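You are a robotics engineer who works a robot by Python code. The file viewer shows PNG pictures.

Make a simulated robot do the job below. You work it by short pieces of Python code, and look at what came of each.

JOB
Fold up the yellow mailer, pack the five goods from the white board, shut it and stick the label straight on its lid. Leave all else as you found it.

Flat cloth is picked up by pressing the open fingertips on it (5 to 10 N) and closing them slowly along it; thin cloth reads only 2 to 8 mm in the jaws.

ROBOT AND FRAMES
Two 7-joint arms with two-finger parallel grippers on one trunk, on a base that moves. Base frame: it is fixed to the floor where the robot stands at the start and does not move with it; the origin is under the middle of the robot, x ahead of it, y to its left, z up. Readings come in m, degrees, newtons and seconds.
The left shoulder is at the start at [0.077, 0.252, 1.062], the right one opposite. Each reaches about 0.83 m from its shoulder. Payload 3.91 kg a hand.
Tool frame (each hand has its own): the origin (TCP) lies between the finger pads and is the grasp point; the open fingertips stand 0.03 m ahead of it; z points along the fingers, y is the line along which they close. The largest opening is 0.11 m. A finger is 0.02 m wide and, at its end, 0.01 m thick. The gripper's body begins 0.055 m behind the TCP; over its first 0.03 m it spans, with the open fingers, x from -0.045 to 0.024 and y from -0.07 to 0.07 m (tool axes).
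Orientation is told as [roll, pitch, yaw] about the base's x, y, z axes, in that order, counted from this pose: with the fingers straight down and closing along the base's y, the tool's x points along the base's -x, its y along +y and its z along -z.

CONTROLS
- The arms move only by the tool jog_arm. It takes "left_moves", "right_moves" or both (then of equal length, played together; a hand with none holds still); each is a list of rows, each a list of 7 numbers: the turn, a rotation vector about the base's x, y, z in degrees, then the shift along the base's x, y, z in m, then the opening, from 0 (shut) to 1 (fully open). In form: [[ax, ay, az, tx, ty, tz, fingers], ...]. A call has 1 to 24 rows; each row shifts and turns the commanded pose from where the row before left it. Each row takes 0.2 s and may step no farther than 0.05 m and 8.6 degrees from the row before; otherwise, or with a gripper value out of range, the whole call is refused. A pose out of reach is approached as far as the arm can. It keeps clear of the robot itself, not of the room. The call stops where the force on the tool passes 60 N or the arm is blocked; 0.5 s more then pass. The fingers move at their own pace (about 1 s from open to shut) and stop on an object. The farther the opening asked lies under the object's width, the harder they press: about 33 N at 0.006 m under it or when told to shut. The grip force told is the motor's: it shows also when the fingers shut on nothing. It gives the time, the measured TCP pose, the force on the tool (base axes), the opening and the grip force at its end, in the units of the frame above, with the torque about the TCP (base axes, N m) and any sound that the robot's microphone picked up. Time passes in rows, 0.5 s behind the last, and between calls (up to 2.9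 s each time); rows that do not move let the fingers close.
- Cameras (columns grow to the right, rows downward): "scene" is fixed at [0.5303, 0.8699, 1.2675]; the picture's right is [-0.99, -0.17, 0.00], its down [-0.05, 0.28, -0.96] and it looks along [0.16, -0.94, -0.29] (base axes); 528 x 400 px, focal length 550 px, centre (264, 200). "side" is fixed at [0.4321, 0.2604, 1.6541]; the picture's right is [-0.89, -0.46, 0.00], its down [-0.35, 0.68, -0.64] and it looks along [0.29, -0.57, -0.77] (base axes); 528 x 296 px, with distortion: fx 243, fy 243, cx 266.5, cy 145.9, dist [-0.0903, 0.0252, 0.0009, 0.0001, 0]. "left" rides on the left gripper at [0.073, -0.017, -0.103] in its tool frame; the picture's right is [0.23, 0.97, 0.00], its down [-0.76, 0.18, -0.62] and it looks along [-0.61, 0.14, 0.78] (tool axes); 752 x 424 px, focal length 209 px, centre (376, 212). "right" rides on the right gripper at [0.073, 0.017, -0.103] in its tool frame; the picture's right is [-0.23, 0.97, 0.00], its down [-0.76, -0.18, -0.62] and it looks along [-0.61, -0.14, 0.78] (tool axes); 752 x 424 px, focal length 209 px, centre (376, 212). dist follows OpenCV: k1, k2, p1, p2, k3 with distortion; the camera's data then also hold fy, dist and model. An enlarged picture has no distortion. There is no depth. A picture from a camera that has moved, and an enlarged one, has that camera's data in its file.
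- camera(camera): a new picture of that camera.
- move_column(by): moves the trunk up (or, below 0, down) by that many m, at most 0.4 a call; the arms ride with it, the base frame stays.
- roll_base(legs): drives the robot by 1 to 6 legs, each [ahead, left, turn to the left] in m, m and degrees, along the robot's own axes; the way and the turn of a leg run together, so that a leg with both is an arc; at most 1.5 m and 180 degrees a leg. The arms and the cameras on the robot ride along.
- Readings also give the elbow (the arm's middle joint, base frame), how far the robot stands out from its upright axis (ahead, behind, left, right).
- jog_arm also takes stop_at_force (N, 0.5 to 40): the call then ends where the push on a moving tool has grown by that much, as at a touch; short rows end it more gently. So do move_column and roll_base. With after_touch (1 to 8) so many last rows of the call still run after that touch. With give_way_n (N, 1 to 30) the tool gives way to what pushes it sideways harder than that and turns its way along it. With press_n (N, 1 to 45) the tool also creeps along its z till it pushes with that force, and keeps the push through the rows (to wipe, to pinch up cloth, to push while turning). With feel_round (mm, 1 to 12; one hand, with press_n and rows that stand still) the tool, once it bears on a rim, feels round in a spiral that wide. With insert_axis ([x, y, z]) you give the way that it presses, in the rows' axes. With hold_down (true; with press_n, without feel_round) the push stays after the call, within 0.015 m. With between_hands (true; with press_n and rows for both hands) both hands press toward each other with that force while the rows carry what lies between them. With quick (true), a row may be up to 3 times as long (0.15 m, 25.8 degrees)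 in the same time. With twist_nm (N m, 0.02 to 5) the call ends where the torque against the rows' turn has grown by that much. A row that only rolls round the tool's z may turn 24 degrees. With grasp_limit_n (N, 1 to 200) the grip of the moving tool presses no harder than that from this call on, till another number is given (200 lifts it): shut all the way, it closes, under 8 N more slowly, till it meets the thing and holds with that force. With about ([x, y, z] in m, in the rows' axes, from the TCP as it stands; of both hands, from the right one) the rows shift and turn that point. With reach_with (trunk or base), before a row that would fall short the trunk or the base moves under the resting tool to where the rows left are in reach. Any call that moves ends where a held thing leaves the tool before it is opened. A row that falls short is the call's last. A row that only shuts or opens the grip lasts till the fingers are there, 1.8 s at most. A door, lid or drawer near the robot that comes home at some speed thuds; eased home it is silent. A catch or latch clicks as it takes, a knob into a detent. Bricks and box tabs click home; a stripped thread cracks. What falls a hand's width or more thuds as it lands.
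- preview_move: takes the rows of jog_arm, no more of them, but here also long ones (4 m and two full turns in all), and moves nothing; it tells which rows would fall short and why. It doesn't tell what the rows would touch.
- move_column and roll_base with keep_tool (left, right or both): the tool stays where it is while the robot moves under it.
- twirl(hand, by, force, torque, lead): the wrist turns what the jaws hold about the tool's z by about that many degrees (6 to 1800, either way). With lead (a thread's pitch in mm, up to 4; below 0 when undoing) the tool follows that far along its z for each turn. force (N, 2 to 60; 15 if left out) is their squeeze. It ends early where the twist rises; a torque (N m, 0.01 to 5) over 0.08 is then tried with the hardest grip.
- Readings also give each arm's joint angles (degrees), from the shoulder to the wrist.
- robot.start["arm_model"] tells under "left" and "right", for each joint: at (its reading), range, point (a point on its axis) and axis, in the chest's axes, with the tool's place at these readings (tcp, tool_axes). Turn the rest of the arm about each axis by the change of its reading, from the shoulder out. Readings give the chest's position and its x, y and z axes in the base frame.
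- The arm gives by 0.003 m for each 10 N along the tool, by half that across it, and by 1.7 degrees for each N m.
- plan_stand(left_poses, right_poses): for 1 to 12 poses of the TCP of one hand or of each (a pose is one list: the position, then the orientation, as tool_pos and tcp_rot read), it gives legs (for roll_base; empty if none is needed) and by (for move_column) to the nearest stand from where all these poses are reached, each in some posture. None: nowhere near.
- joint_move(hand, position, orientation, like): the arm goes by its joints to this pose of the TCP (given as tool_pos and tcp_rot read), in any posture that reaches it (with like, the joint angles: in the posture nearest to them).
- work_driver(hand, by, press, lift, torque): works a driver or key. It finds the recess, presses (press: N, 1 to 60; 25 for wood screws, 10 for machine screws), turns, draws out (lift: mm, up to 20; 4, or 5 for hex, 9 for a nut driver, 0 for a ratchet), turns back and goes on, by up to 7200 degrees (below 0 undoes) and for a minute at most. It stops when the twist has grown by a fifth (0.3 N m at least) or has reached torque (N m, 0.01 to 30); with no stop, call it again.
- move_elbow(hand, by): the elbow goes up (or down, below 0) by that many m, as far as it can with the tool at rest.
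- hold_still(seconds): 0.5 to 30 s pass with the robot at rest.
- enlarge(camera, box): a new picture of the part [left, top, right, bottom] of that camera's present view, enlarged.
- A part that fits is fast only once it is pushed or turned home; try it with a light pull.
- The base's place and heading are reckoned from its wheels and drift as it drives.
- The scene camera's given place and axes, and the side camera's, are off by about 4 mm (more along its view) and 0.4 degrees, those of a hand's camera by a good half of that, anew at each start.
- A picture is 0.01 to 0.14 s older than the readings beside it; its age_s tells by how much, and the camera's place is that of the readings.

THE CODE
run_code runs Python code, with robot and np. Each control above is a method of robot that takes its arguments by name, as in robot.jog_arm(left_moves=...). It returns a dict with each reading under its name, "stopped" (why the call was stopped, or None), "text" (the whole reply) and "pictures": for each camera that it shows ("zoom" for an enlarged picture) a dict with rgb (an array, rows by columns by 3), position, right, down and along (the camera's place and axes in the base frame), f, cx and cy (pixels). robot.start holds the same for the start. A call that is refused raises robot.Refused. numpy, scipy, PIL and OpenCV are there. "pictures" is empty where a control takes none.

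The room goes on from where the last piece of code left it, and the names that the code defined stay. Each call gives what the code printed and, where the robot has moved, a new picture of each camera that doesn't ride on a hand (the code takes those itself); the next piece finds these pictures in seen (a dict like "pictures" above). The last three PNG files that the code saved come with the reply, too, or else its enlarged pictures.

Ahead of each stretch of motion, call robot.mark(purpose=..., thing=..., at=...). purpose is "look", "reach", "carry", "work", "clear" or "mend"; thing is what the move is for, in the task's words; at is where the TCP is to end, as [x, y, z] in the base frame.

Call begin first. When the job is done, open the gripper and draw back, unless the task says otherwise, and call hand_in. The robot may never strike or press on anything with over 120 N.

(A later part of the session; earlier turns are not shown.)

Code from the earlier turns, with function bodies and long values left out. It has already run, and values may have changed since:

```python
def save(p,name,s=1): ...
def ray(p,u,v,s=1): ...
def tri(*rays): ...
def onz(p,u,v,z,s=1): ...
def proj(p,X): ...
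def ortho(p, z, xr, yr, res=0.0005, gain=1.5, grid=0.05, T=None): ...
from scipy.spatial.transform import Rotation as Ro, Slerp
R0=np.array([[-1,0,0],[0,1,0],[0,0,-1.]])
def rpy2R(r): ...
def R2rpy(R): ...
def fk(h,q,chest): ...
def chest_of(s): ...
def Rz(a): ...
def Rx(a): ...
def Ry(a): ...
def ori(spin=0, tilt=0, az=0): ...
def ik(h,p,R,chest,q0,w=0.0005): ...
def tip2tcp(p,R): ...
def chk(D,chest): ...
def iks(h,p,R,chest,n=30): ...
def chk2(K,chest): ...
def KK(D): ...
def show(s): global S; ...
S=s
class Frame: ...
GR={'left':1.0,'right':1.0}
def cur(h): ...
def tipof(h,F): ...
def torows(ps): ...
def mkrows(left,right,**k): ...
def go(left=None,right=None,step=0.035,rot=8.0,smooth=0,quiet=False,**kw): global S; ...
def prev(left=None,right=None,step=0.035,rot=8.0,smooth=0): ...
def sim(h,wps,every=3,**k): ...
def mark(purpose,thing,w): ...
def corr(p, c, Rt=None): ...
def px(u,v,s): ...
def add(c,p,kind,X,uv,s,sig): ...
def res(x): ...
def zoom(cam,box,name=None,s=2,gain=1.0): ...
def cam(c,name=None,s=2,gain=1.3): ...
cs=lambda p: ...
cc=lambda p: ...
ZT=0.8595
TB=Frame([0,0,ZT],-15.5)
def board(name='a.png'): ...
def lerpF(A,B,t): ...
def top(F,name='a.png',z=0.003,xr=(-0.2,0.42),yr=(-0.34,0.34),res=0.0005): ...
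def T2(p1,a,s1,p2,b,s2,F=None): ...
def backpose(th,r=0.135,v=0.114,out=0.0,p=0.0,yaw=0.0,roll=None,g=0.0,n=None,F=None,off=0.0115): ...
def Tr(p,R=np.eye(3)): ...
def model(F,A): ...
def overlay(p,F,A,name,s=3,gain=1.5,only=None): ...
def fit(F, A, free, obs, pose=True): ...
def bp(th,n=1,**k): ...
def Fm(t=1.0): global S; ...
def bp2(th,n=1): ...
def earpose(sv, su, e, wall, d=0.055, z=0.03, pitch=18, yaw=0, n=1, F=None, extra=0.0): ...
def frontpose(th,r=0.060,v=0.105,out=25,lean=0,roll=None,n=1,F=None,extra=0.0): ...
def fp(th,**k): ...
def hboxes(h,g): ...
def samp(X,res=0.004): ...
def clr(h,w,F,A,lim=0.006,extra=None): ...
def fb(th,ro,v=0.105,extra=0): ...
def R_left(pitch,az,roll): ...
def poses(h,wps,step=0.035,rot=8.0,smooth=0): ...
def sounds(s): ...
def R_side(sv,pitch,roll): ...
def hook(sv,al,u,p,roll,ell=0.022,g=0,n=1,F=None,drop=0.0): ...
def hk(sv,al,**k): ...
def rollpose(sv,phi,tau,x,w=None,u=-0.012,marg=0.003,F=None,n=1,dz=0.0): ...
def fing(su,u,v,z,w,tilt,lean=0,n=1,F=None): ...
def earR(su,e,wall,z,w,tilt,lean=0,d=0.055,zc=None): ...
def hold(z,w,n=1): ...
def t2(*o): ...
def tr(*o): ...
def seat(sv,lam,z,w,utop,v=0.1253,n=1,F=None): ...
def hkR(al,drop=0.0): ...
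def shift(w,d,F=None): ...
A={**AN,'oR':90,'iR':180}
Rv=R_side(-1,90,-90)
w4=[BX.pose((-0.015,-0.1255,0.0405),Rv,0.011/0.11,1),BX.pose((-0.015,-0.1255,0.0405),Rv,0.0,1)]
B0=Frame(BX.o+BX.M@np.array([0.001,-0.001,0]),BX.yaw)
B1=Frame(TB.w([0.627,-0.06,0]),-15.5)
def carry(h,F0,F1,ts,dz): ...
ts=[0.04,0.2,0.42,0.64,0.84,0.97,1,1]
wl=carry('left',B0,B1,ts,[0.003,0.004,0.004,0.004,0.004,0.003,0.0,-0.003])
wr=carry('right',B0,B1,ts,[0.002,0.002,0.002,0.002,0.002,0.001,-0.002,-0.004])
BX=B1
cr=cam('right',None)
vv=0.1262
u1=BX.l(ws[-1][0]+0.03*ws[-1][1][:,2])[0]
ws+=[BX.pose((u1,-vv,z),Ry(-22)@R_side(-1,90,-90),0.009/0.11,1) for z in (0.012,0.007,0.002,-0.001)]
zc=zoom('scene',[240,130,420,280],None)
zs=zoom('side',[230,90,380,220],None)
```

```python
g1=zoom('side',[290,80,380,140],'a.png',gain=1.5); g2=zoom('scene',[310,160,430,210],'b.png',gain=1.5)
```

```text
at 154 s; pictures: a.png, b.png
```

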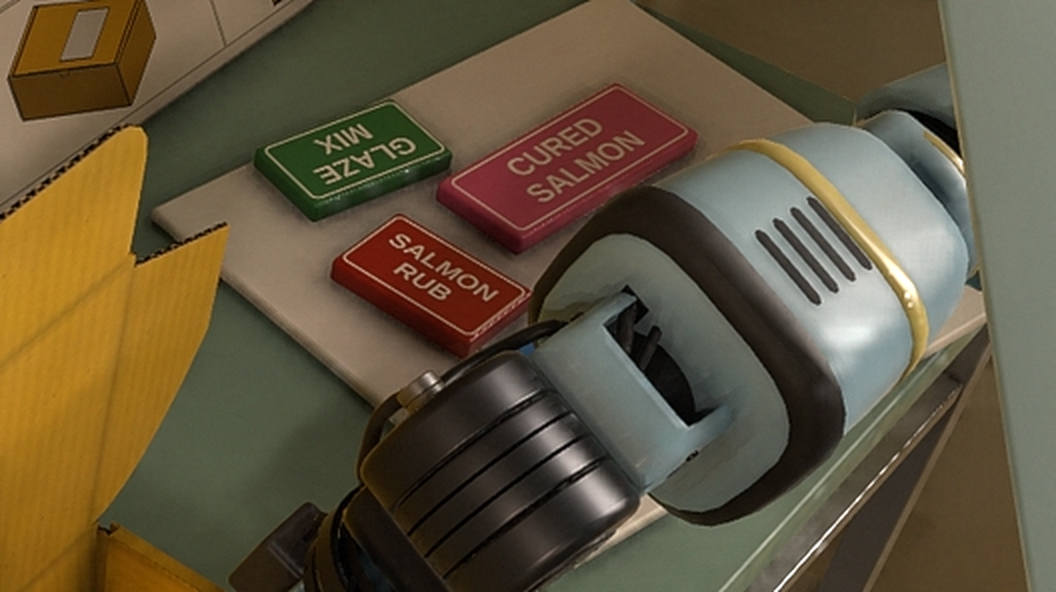

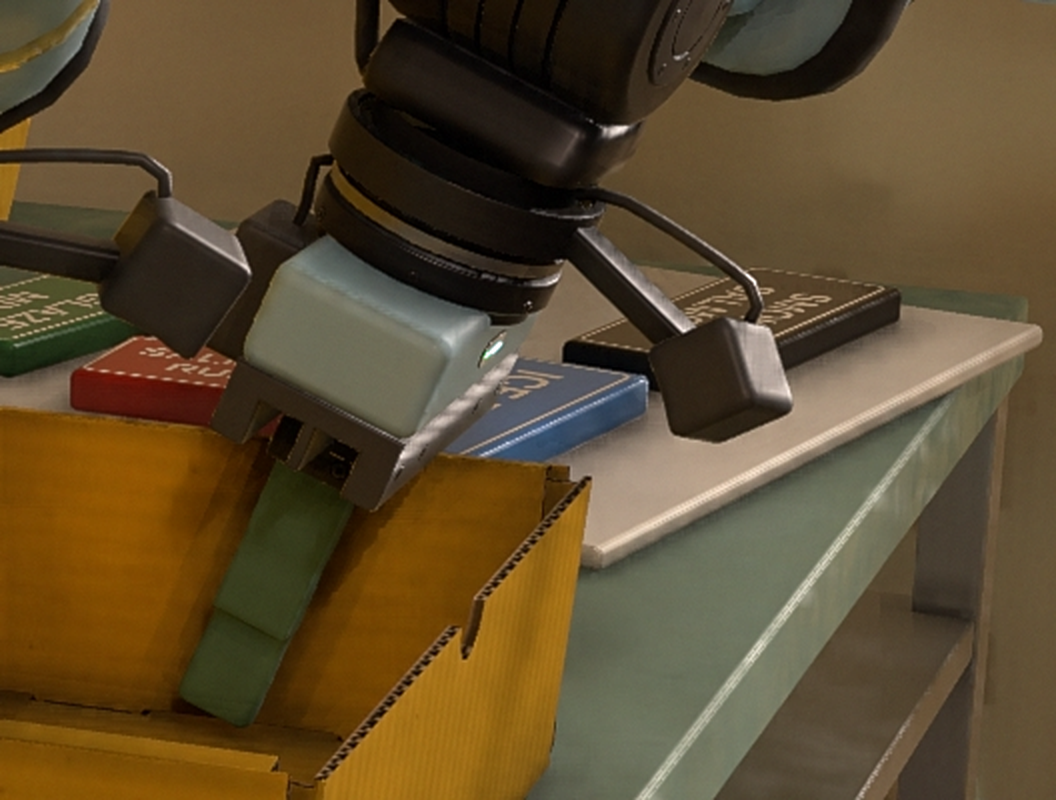

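```python
ortho(g1,ZT+0.020,(0.48,0.92),(-0.80,-0.33),res=0.0005,grid=0.05,T=TB.T).save('a.png')
ortho(cr,ZT+0.020,(0.48,0.92),(-0.80,-0.33),res=0.0005,grid=0.05,T=TB.T,gain=1.2).save('b.png')
```

```text
at 154 s; pictures: a.png, b.png
```

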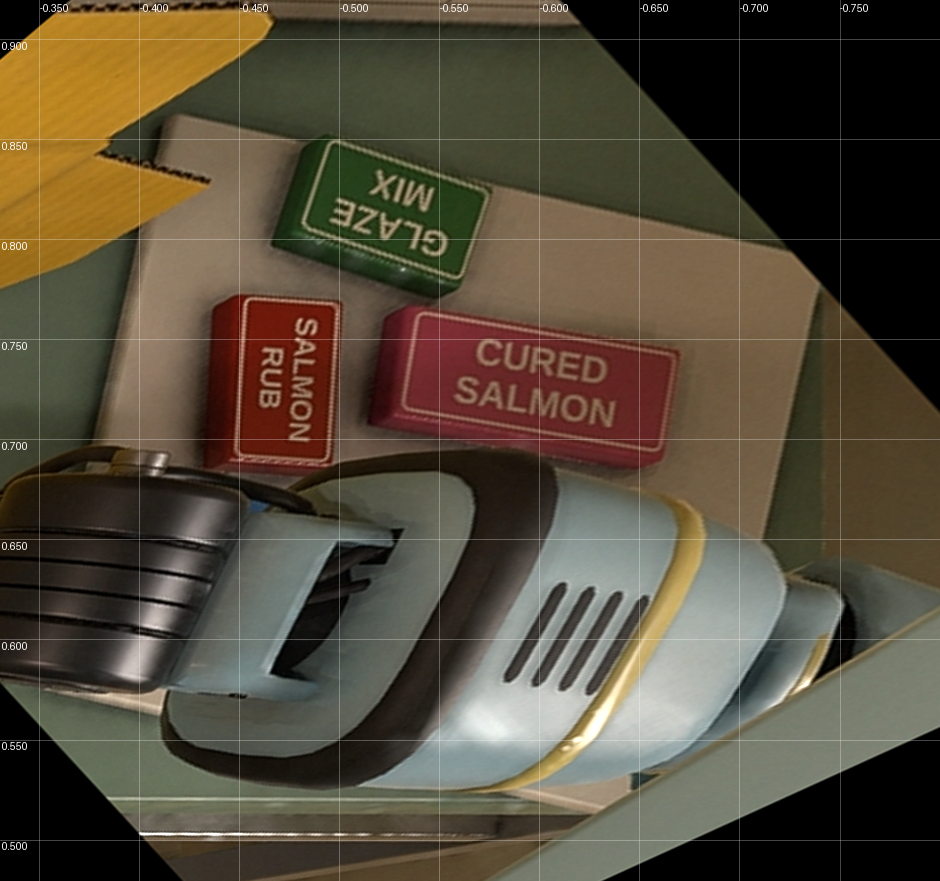

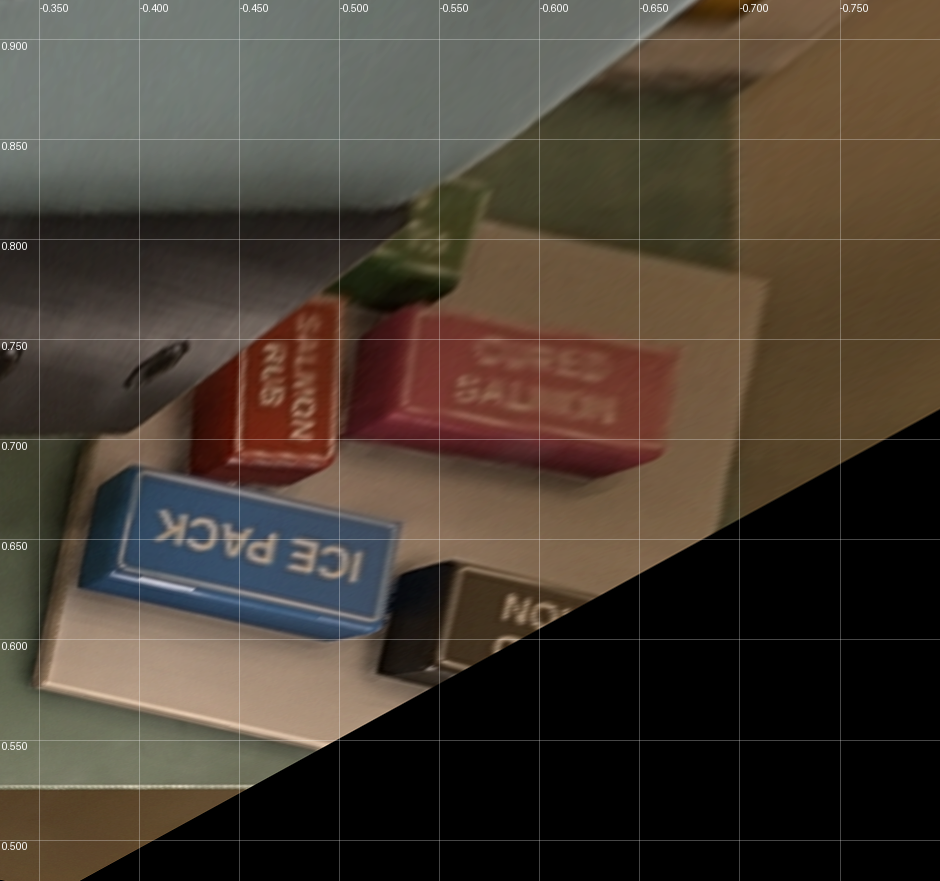

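```python
AN={**A,'f':86,'b':86,'lid':5,'flap':0}
GD={'green':(0.815,-0.527,-16.3,0.0855,0.051),'red':(0.729,-0.4745,-2.2,0.051,0.084),'pink':(0.7295,-0.600,-9.3,0.133,0.054),'blue':(0.647,-0.4595,-11.8,0.136,0.054),'black':(0.5985,-0.6185,-12,0.135,0.054)} # a,b,yaw,size along b,size along a
def TP(a,b,z,R,w,n=None): return TB.pose((a,b,z),R,w/0.11,n)
def BP(u,v,z,R,w,n=None): return BX.pose((u,v,z),R,w/0.11,n)
def chk(h,wps,lim=0.008,A_=None,**k):
    for i,w in enumerate(poses(h,wps,**k)):
        c=clr(h,w,BX,A_ or AN,lim)
        if c: print('  ',i,np.round(BX.l(w[0]+0.03*w[1][:,2]),3),c)
def reach(h,wps,**k):
    q=np.array(S[h+'_joint angles']); ch=chest_of(S); Q=[];E=[];EL=[]
    for p,R,g in poses(h,wps,**k):
        q,e,a,pts=ik(h,p,R,ch,q,w=0.003); Q.append(q.copy()); E.append(e); EL.append(TB.l(pts[3]))
    Q=np.array(Q); print('n',len(Q),'err',round(max(E),4),'qmin',np.round(Q.min(0)),'qmax',np.round(Q.max(0)),'elbow b',np.round(np.array(EL)[:,1].min(),2),np.round(np.array(EL)[:,1].max(),2))
R22=Ry(-22)@R_side(-1,90,-90)
a,b,yw,_,_=GD['red']; Rr=ori(yw,0,0)
wp=[BP(0.0112,-0.1255,0.011,R22,0.024,1),BP(-0.01,-0.1255,0.06,Ry(-17)@Rv,0.03),BP(-0.018,-0.13,0.098,Ry(-12)@Rv,0.04),BP(-0.01,-0.18,0.108,Ry(-7)@Rv,0.05),BP(0.02,-0.29,0.09,ori(-1,0,0),0.068),TP(a,b,0.05,Rr,0.068),TP(a,b,0.04,Rr,0.068)]
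chk('right',wp,smooth=1); reach('right',wp,smooth=1)
for nm,R_ in (('green',Rz(-16.3)@Ry(-15)@R0),('green',Rz(-16.3+90)@R0),('pink',ori(90-9.3)),('black',ori(78))):
    a,b=GD[nm][:2]; print(nm); prev(right=wp[:5]+[TP(a,b,0.06,R_,0.07),TP(a,b,0.009,R_,0.07)])
```

```text
0 [ 0.011 -0.125  0.009] tip+/base 2, tip-/base 2, tip+/efR 3, root+/efR 2, carr+/efR 6, tip-/efR 3, root-/efR 3, carr-/efR 6, body/efR 0, tip+/ebR 3, root+/ebR 2, tip-/ebR 3, root-/ebR 3, tip+/oR 6, root+/oR 5, tip-/oR 0, root-/oR 0, carr-/oR 3, body/oR -2, tip+/iR -1, root+/iR -1, carr+/iR 2, tip-/iR 7, root-/iR 7, body/iR -2, tip+/table 5, tip-/table 5
   1 [ 0.009 -0.125  0.017] body/efR 8, body/oR 5, tip+/iR 6, root+/iR 6, body/iR 5
   2 [ 0.001 -0.126  0.035] tip+/iR 8, root+/iR 8
n 18 err 0.0 qmin [105.  37. -96.  65.  58. -91.  19.] qmax [115.  54. -88. 117.  90. -78.  82.] elbow b -0.55 -0.48
green
rows 20 every row is in reach
green
rows 23 right hand would fall short: row 20, 21, 23 (row 20: the arm is stretched; short by 0.003 m and 1.0 degrees; the last pose is in reach with the trunk moved by -0.15 m; with reach_with the robot looks for a place from which the rows are in reach)
pink
rows 24 every row is in reach
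black
rows 23 every row is in reach
at 154 s; pictures: scene, side
```

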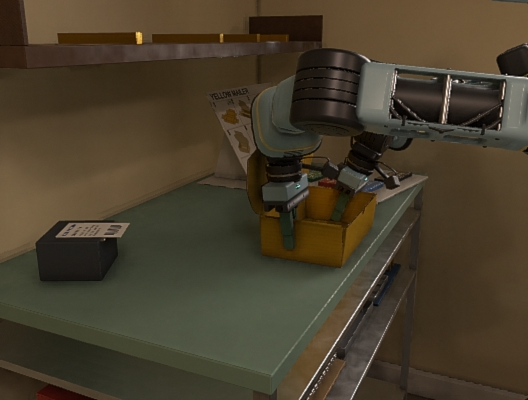

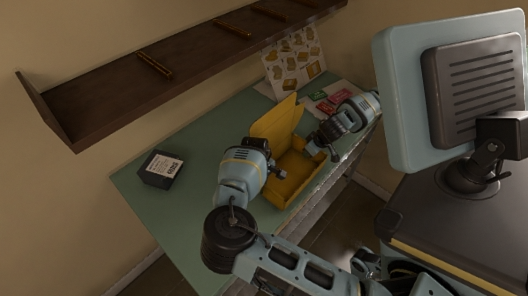

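```python
a,b=GD['red'][:2]
wp=wp[:5]+[TP(a-0.008,b+0.012,0.052,Rr,0.068),TP(a,b,0.03,Rr,0.068),TP(a,b,0.0085,Rr,0.068,2)]
COMP={'right':True}
mark('reach','goods: salmon rub',wp[-1]); go(right=wp,smooth=1); COMP={}
print(tipof('right',TB))
cr=cam('right','c.png'); zs=zoom('side',[230,80,390,220],None); overlay(zs,BX,AN,'a.png',s=2); z=zoom('scene',[290,170,400,250],'b.png',gain=2)
```

```text
t 157.5 stopped: None
l pos [0.6417, -0.112, 0.9164] rot [-0.5, 5.8, -15.0] F [1.3, -1.1, 5.4] M [0.08, -0.19, 0.04] w 0.009 g 33.3 q [ 123.   23. -113.   87.  -75.   73. -120.] el [0.56 0.16 1.2 ]
r pos [0.5752, -0.6521, 0.8989] rot [-0.2, -0.4, -17.7] F [-1.8, 0.5, 1.2] M [0.07, 0.05, 0.04] w 0.0676 g 0.0 q [106.  49. -90.  65.  87. -82.  19.] el [ 0.27 -0.63  1.13]
[ 0.7288 -0.4748  0.0094]
at 158 s; pictures: scene, side, c.png, a.png, b.png
```

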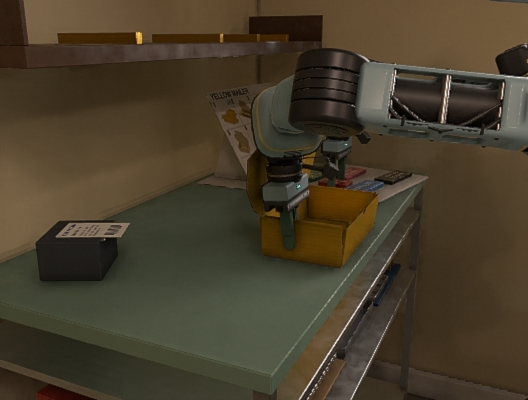

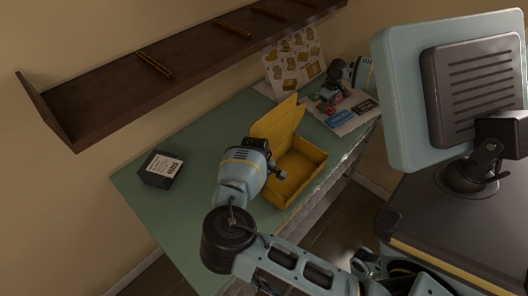

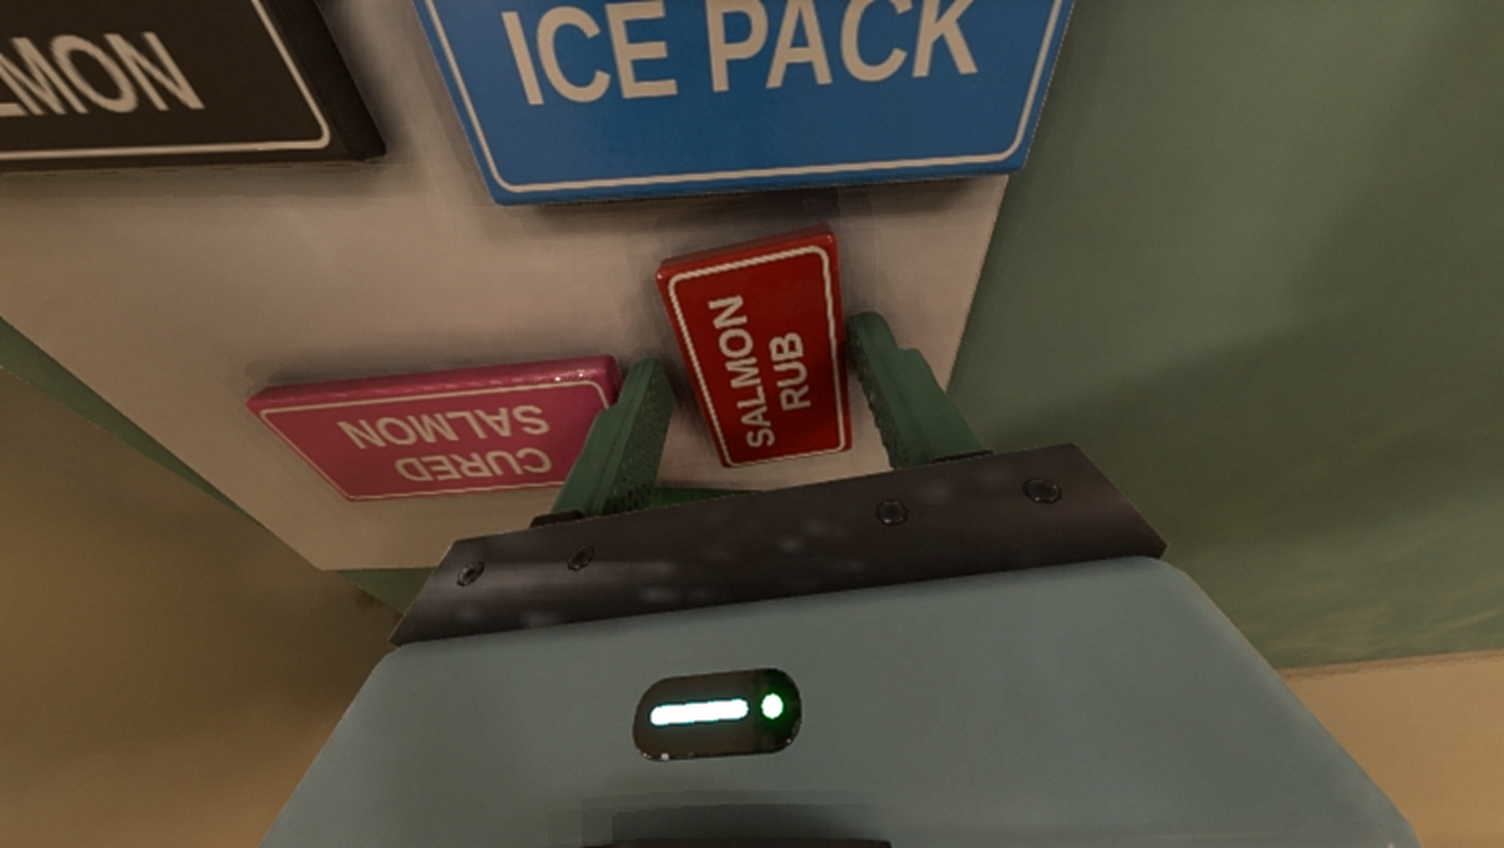

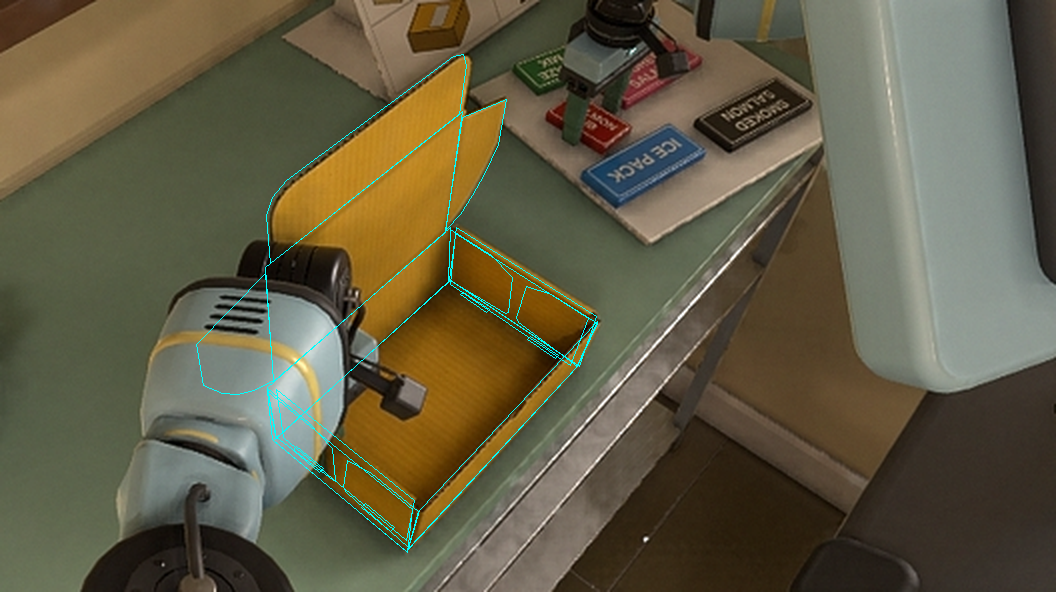

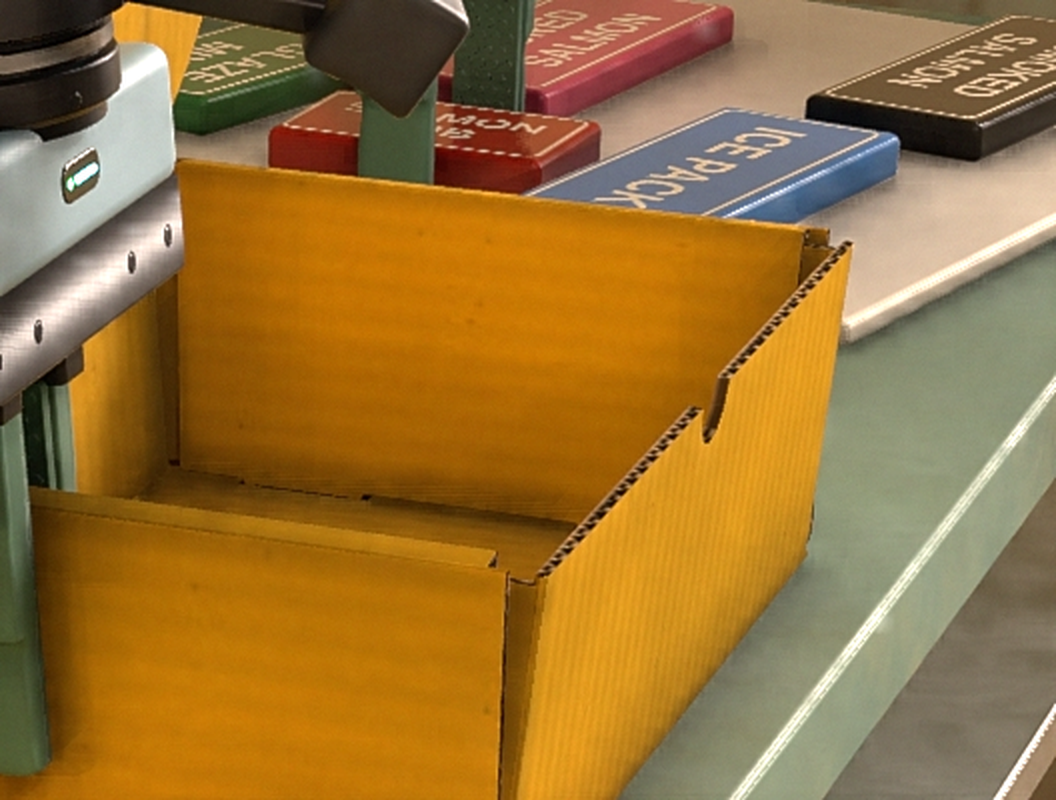

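```python
def grip(w,lim=15):
    p,R=cur('right'); s=go(right=[(p,R,w/0.11,1)],grasp_limit_n=lim,quiet=True); print('w',s['right_gripper_width'],'g',s['right_finger_force'],s['stopped']); return s
from scipy.spatial.transform import Slerp
def mix(Ra,Rb,t): return Slerp([0,1],Ro.from_matrix([Ra,Rb]))(t).as_matrix()
def carry_in(u,v,z,Rb,zc=0.108):
    p,R=cur('right'); t0=tipof('right',BX); Ra=BX.M.T@R; g=GR['right']*0.11
    mid=np.array([min(u+0.012,0.5*(t0[0]+u)) if t0[0]>u else 0.5*(t0[0]+u),-0.285])
    return [BP(t0[0],t0[1],t0[2]+0.012,Ra,g,1),BP(t0[0]*0.9+mid[0]*0.1,t0[1]*0.9+mid[1]*0.1,0.055,mix(Ra,Rb,0.06),g),BP(mid[0],mid[1],zc-0.003,mix(Ra,Rb,0.5),g),BP(u,min(v-0.04,-0.12),zc+0.004,mix(Ra,Rb,0.92),g),BP(u,v,zc-0.006,Rb,g),BP(u,v,z+0.012,Rb,g),BP(u,v,z,Rb,g,2)]
mark('reach','goods: salmon rub',cur('right')[0]); grip(0.0)
wc=carry_in(0.005,-0.066,0.0065,ori(0)); chk('right',wc,smooth=1); reach('right',wc,smooth=1)
mark('carry','goods: salmon rub',wc[-1]); go(right=wc,smooth=1)
print(tipof('right',BX)); cr=cam('right','c.png'); zs=zoom('side',[230,80,390,220],'a.png',gain=1.5)
```

```text
w 0.0547 g 13.4 None
   20 [ 0.005 -0.066  0.006] tip+/base 4, tip-/base 4, tip+/table 6, tip-/table 6
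n 21 err 0.0 qmin [106.  23. -93.  65.  83. -93.  19.] qmax [115.  54. -87. 101.  91. -82.  71.] elbow b -0.55 -0.4
t 163.2 stopped: None
l pos [0.6417, -0.1121, 0.9163] rot [-0.7, 5.7, -15.0] F [-1.3, 1.0, 7.3] M [0.23, -0.38, 0.02] w 0.009 g 33.0 q [ 123.   23. -113.   87.  -75.   74. -120.] el [0.56 0.16 1.2 ]
r pos [0.5747, -0.2911, 0.8961] rot [-0.2, 0.0, -15.9] F [-0.7, 0.1, -0.8] M [0.04, 0.03, 0.0] w 0.0546 g 13.3 q [107.  23. -94.  93.  83. -84.  71.] el [ 0.38 -0.52  1.12]
[ 0.0046 -0.067   0.0066]
at 163 s; pictures: scene, side, c.png, a.png
```

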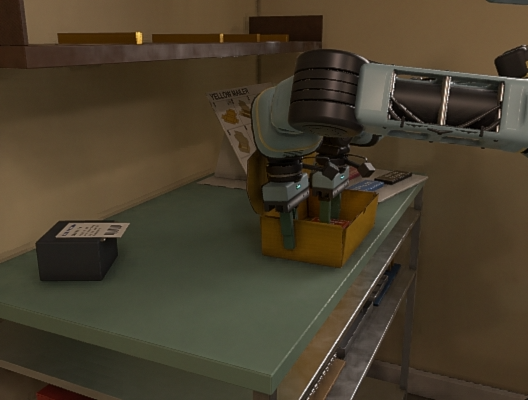

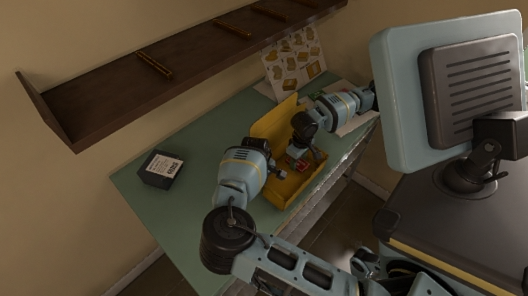

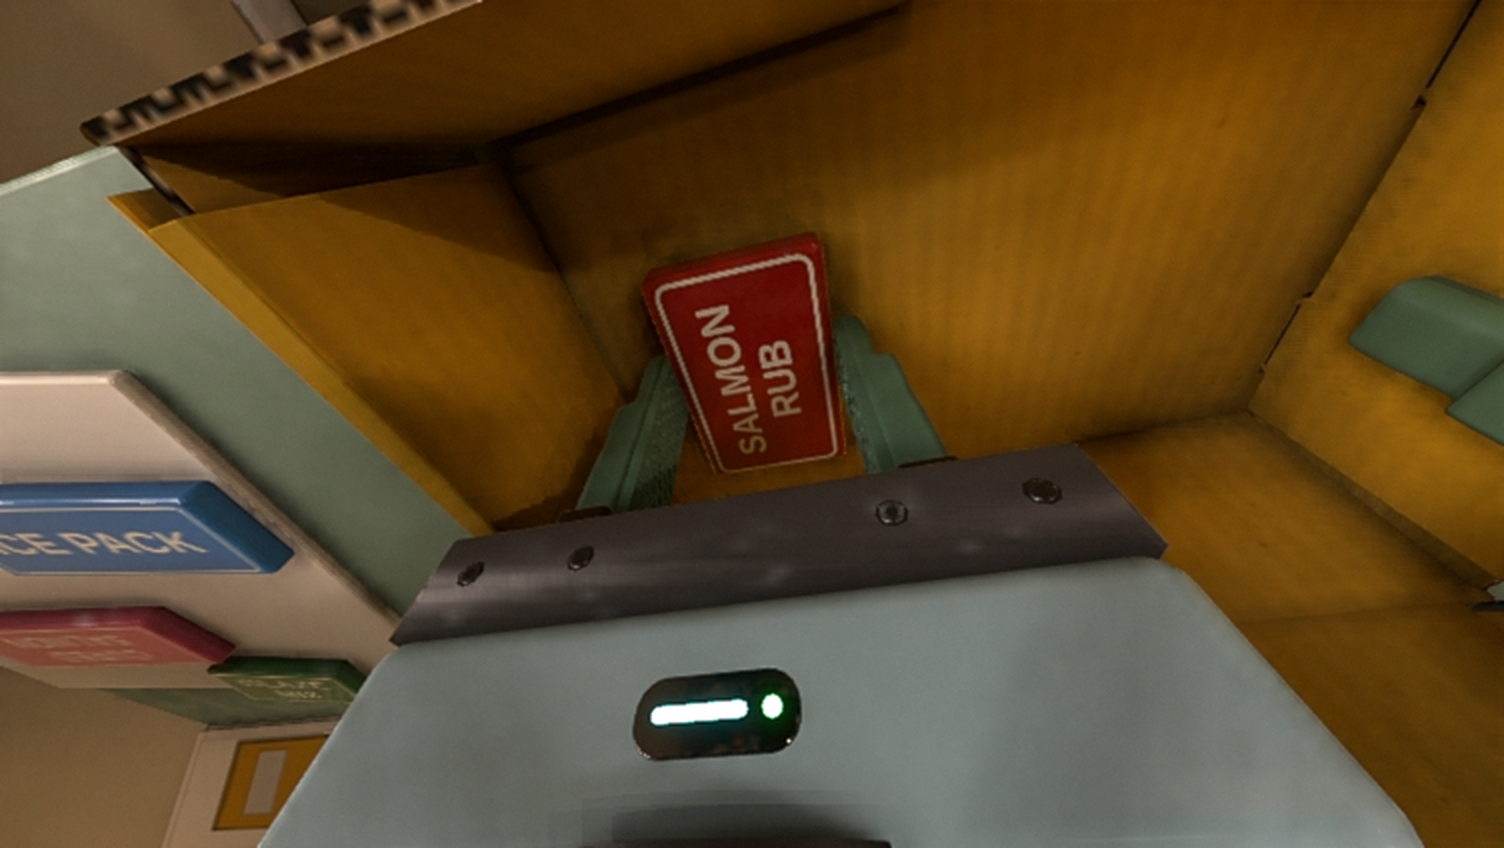

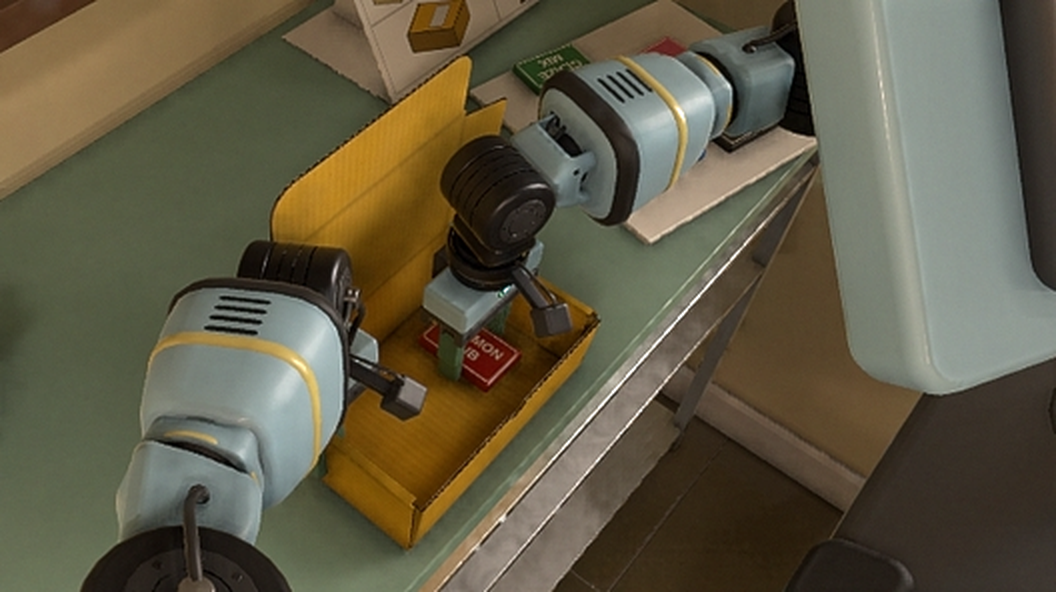

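```python
def fetch(a,b,z,Rt,w,w0,zc=0.105):
    p,R=cur('right'); t0=tipof('right',BX); Ra=BX.M.T@R; tg=BX.l(TB.w([a,b,z])); Rb=BX.M.T@TB.M@Rt
    out=[BP(*t0,Ra,w0,1),BP(t0[0],t0[1],t0[2]+0.018,Ra,w0,1),BP(t0[0],t0[1]-0.004,zc-0.008,Ra,w0)]
    mid=np.array([min(t0[0]+0.012,0.5*(t0[0]+tg[0])),-0.285])
    out+=[BP(t0[0],-0.13,zc+0.004,mix(Ra,Rb,0.12),w0),BP(mid[0],mid[1],zc-0.008,mix(Ra,Rb,0.55),w),BP(tg[0]*0.94+mid[0]*0.06,tg[1]*0.94+mid[1]*0.06,0.052,Rb,w),BP(tg[0],tg[1],0.03,Rb,w,1),BP(*tg,Rb,w,2)]
    return out
def run_fetch(name,wf):
    mark('clear','goods',wf[2]); go(right=wf[:1],quiet=True)
    mark('reach','goods: '+name,wf[-1]); go(right=wf[1:],smooth=1)
a,b,yw,_,_=GD['green']; Rg=Rz(yw)@Ry(-15)@R0
wf=fetch(a+0.002,b,0.0112,Rg,0.104,0.063); chk('right',wf,smooth=1); reach('right',wf,smooth=1); prev(right=wf)
run_fetch('glaze mix',wf)
print(tipof('right',TB)); cr=cam('right','c.png'); zs=zoom('side',[230,80,390,220],'a.png',gain=1.5)
```

```text
0 [ 0.005 -0.067  0.007] tip+/base 4, tip-/base 4, tip+/table 7, tip-/table 7
   1 [ 0.005 -0.067  0.011] tip+/base 8, carr-/oR 7, root-/iR 5, carr-/iR 2
   2 [ 0.005 -0.067  0.026] root-/iR 5
   3 [ 0.005 -0.068  0.049] root-/iR 4
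n 23 err 0.0 qmin [106.  24. -94.  44.  81. -92.  21.] qmax [116.  57. -88. 108.  91. -68.  72.] elbow b -0.56 -0.4
rows 22 every row is in reach
t 168.6 stopped: None
l pos [0.6418, -0.1121, 0.9164] rot [-0.4, 5.5, -15.1] F [-0.4, -0.1, 7.1] M [0.08, -0.38, -0.03] w 0.009 g 32.8 q [ 123.   22. -113.   87.  -75.   73. -120.] el [0.56 0.16 1.2 ]
r pos [0.6371, -0.723, 0.901] rot [0.0, -14.9, -32.0] F [-0.3, 0.0, 1.1] M [-0.04, 0.01, -0.03] w 0.1039 g 0.2 q [105.  41. -88.  44.  83. -69.  20.] el [ 0.3  -0.6   1.12]
[ 0.8145 -0.5286  0.0125]
at 169 s; pictures: scene, side, c.png, a.png
```

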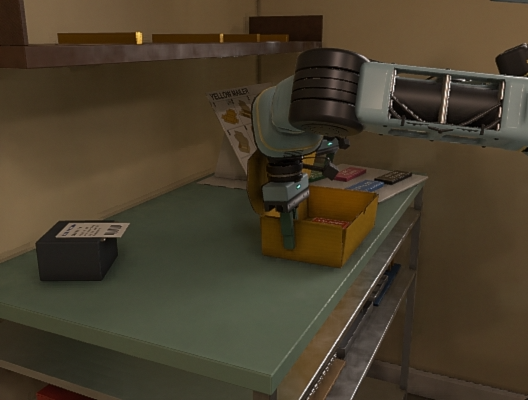

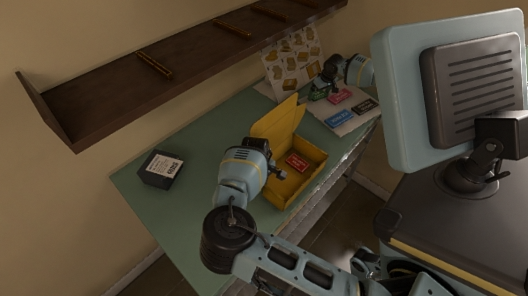

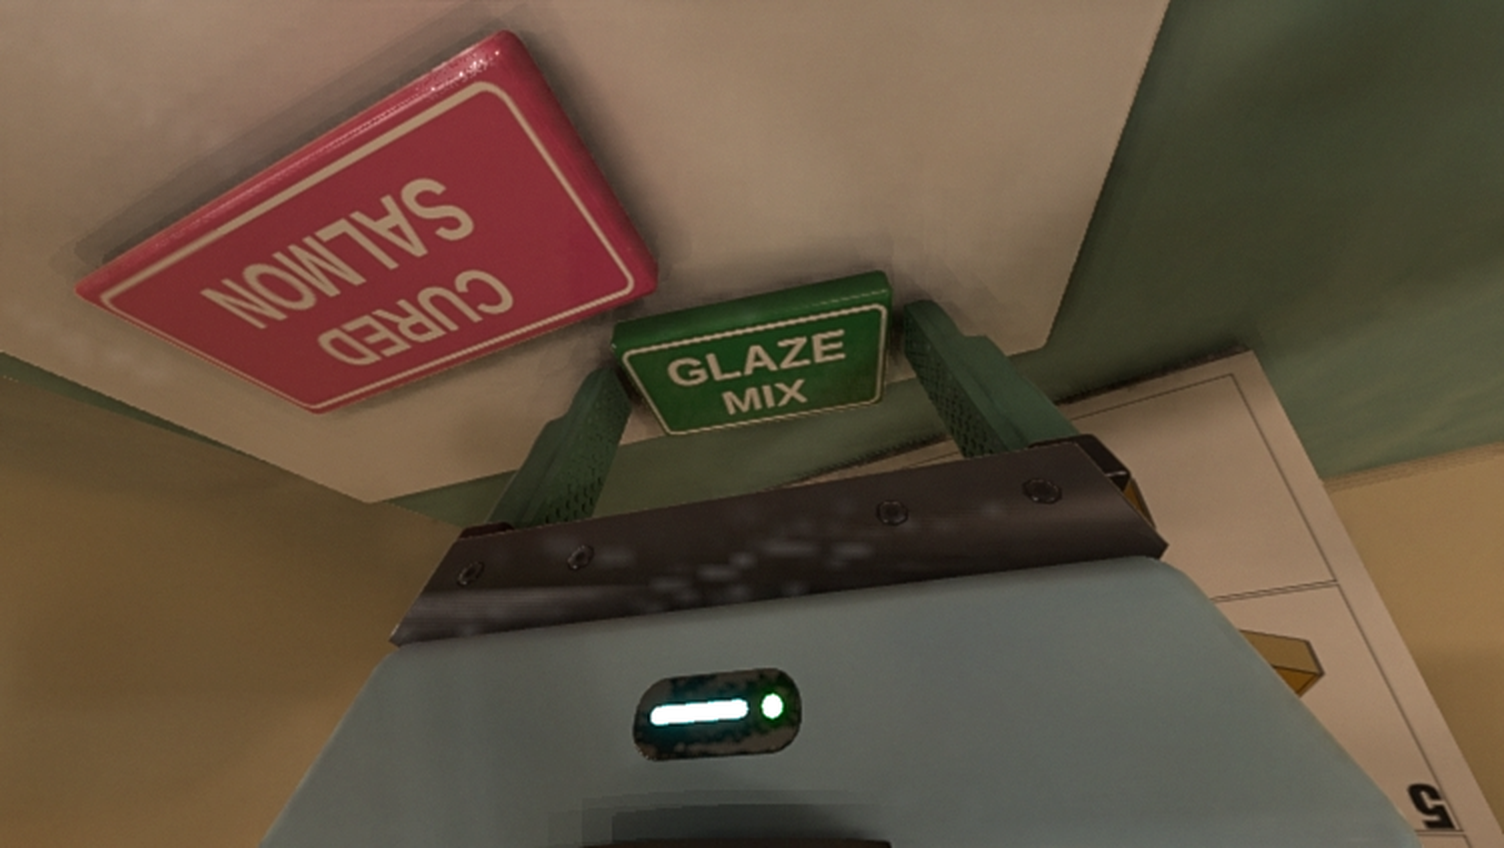

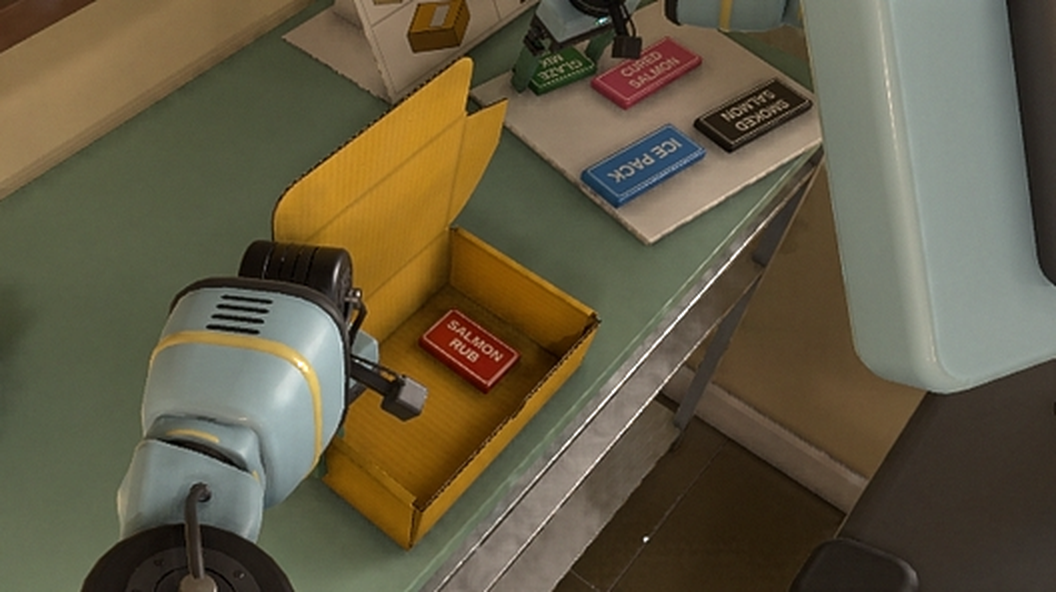

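```python
mark('reach','goods: glaze mix',cur('right')[0]); grip(0.0)
Rb=Rz(90)@Ry(-15)@R0
wc=carry_in(0.003,-0.006,0.0095,Rb,zc=0.112); chk('right',wc,smooth=1); reach('right',wc,smooth=1); prev(right=wc)
mark('carry','goods: glaze mix',wc[-1]); go(right=wc,smooth=1)
print(tipof('right',BX)); cr=cam('right','c.png'); zs=zoom('side',[230,80,390,220],'a.png',gain=1.5)
ortho(zs,ZT+0.020,(0.48,0.92),(-0.80,-0.33),res=0.0005,grid=0.05,T=TB.T).save('b.png')
```

```text
w 0.0896 g 12.6 None
   25 [ 0.003 -0.006  0.009] tip+/base 4, tip-/base 4, tip+/table 8, tip-/table 8
n 26 err 0.0 qmin [104.  23. -91.  44.  82. -80. -20.] qmax [113.  63. -84. 110.  95. -69.  23.] elbow b -0.58 -0.4
rows 25 every row is in reach
t 176.0 stopped: None
l pos [0.6418, -0.1123, 0.9163] rot [-0.4, 5.5, -15.0] F [-0.2, 0.7, 8.6] M [0.16, -0.3, 0.07] w 0.009 g 32.4 q [ 123.   22. -113.   87.  -75.   73. -120.] el [0.56 0.16 1.2 ]
r pos [0.5902, -0.2388, 0.8995] rot [0.1, -14.9, 74.3] F [-1.8, 0.2, 1.1] M [0.0, -0.06, 0.0] w 0.0891 g 15.7 q [105.  23. -92.  92.  87. -71. -20.] el [ 0.38 -0.52  1.11]
[ 0.0055 -0.0047  0.011 ]
at 176 s; pictures: scene, side, c.png, a.png, b.png
```

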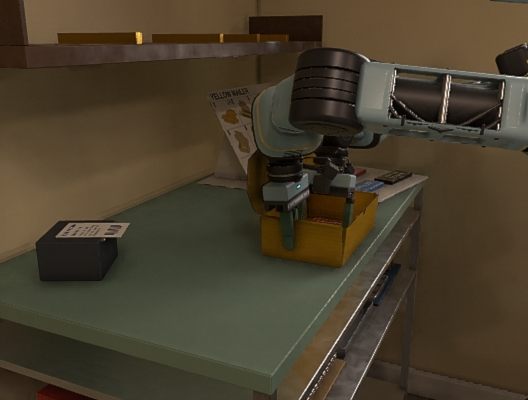

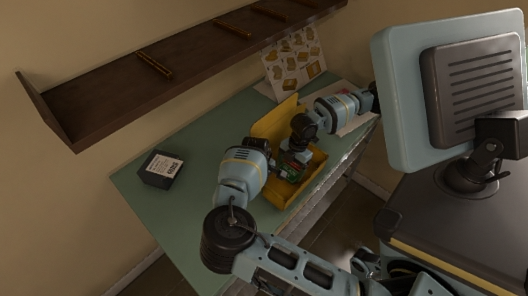

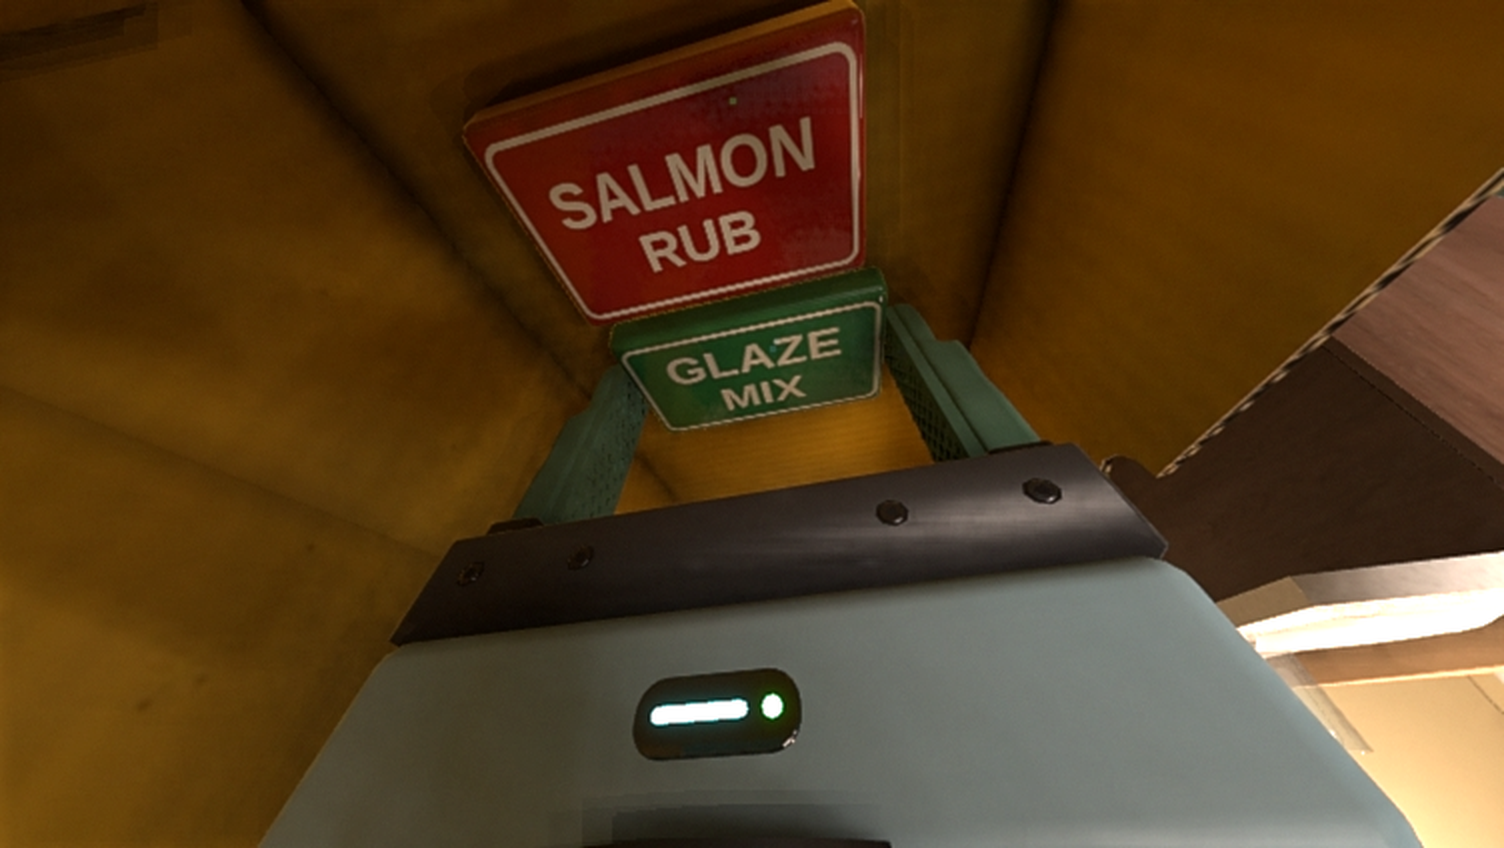

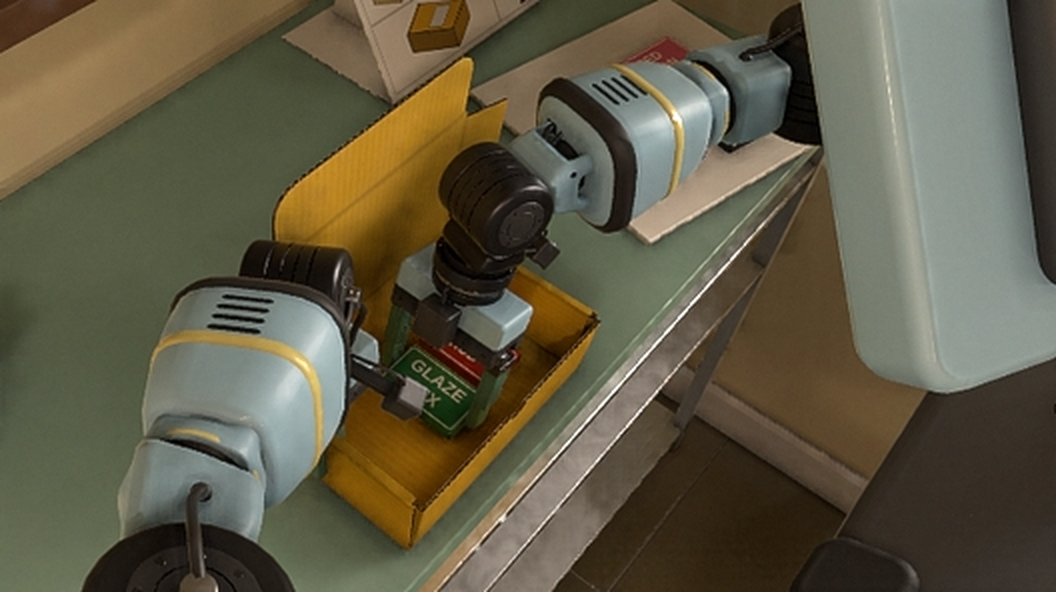

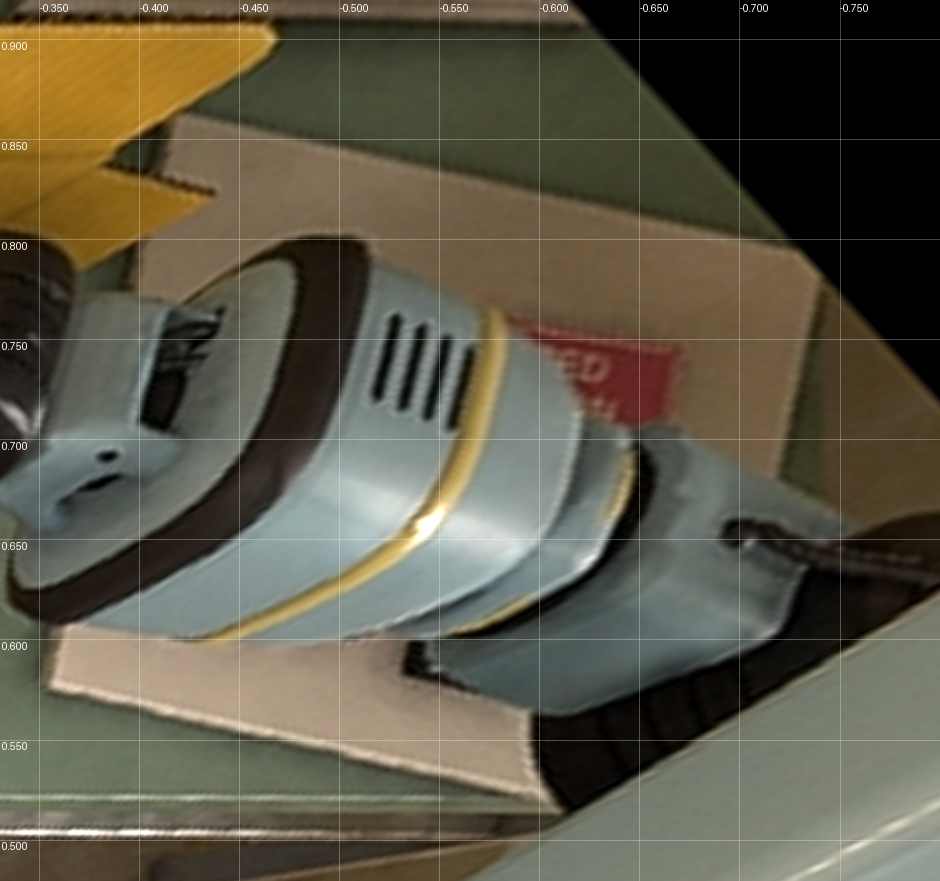

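```python
a,b,yw,_,_=GD['pink']
wf=fetch(a,b,0.0085,ori(90+yw),0.072,0.096,zc=0.108); chk('right',wf,smooth=1,lim=0.006); reach('right',wf,smooth=1); prev(right=wf)
run_fetch('cured salmon',wf)
print(tipof('right',TB)); cr=cam('right','c.png'); zs=zoom('side',[230,80,390,220],'a.png',gain=1.5)
g1=zoom('side',[300,85,390,140],None); ortho(g1,ZT+0.020,(0.48,0.92),(-0.80,-0.33),res=0.0005,grid=0.05,T=TB.T).save('b.png')
```

```text
0 [ 0.006 -0.005  0.011] tip+/base 6, tip-/base 6
   3 [ 0.006 -0.006  0.053] carr-/lid 6
   4 [ 0.006 -0.007  0.076] carr-/lid 6
   5 [ 0.006 -0.016  0.095] carr-/lid 5
   6 [ 0.006 -0.039  0.103] carr-/lid 5
   7 [ 0.006 -0.069  0.106] carr-/lid 5
   8 [ 0.006 -0.1    0.109] carr-/lid 5, carr-/wR 5
   9 [ 0.006 -0.13   0.111] carr-/wR 4
   10 [ 0.008 -0.161  0.11 ] carr-/wR 5
n 26 err 0.0 qmin [105.  23. -92.  39.  87. -87. -89.] qmax [114.  59. -87. 102.  97. -71. -19.] elbow b -0.57 -0.4
rows 25 every row is in reach
t 181.9 stopped: None
l pos [0.6419, -0.112, 0.9163] rot [-0.5, 5.5, -15.1] F [-0.5, 0.4, 8.1] M [0.2, -0.53, -0.01] w 0.009 g 33.3 q [ 123.   23. -113.   87.  -75.   73. -120.] el [0.57 0.16 1.2 ]
r pos [0.5424, -0.7724, 0.8976] rot [-0.2, -0.1, 65.1] F [0.5, -0.7, 3.2] M [0.0, 0.15, 0.0] w 0.0719 g 0.0 q [106.  48. -89.  39.  90. -82. -89.] el [ 0.27 -0.62  1.13]
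[ 0.7292 -0.5993  0.0081]
at 182 s; pictures: scene, side, c.png, a.png, b.png
```

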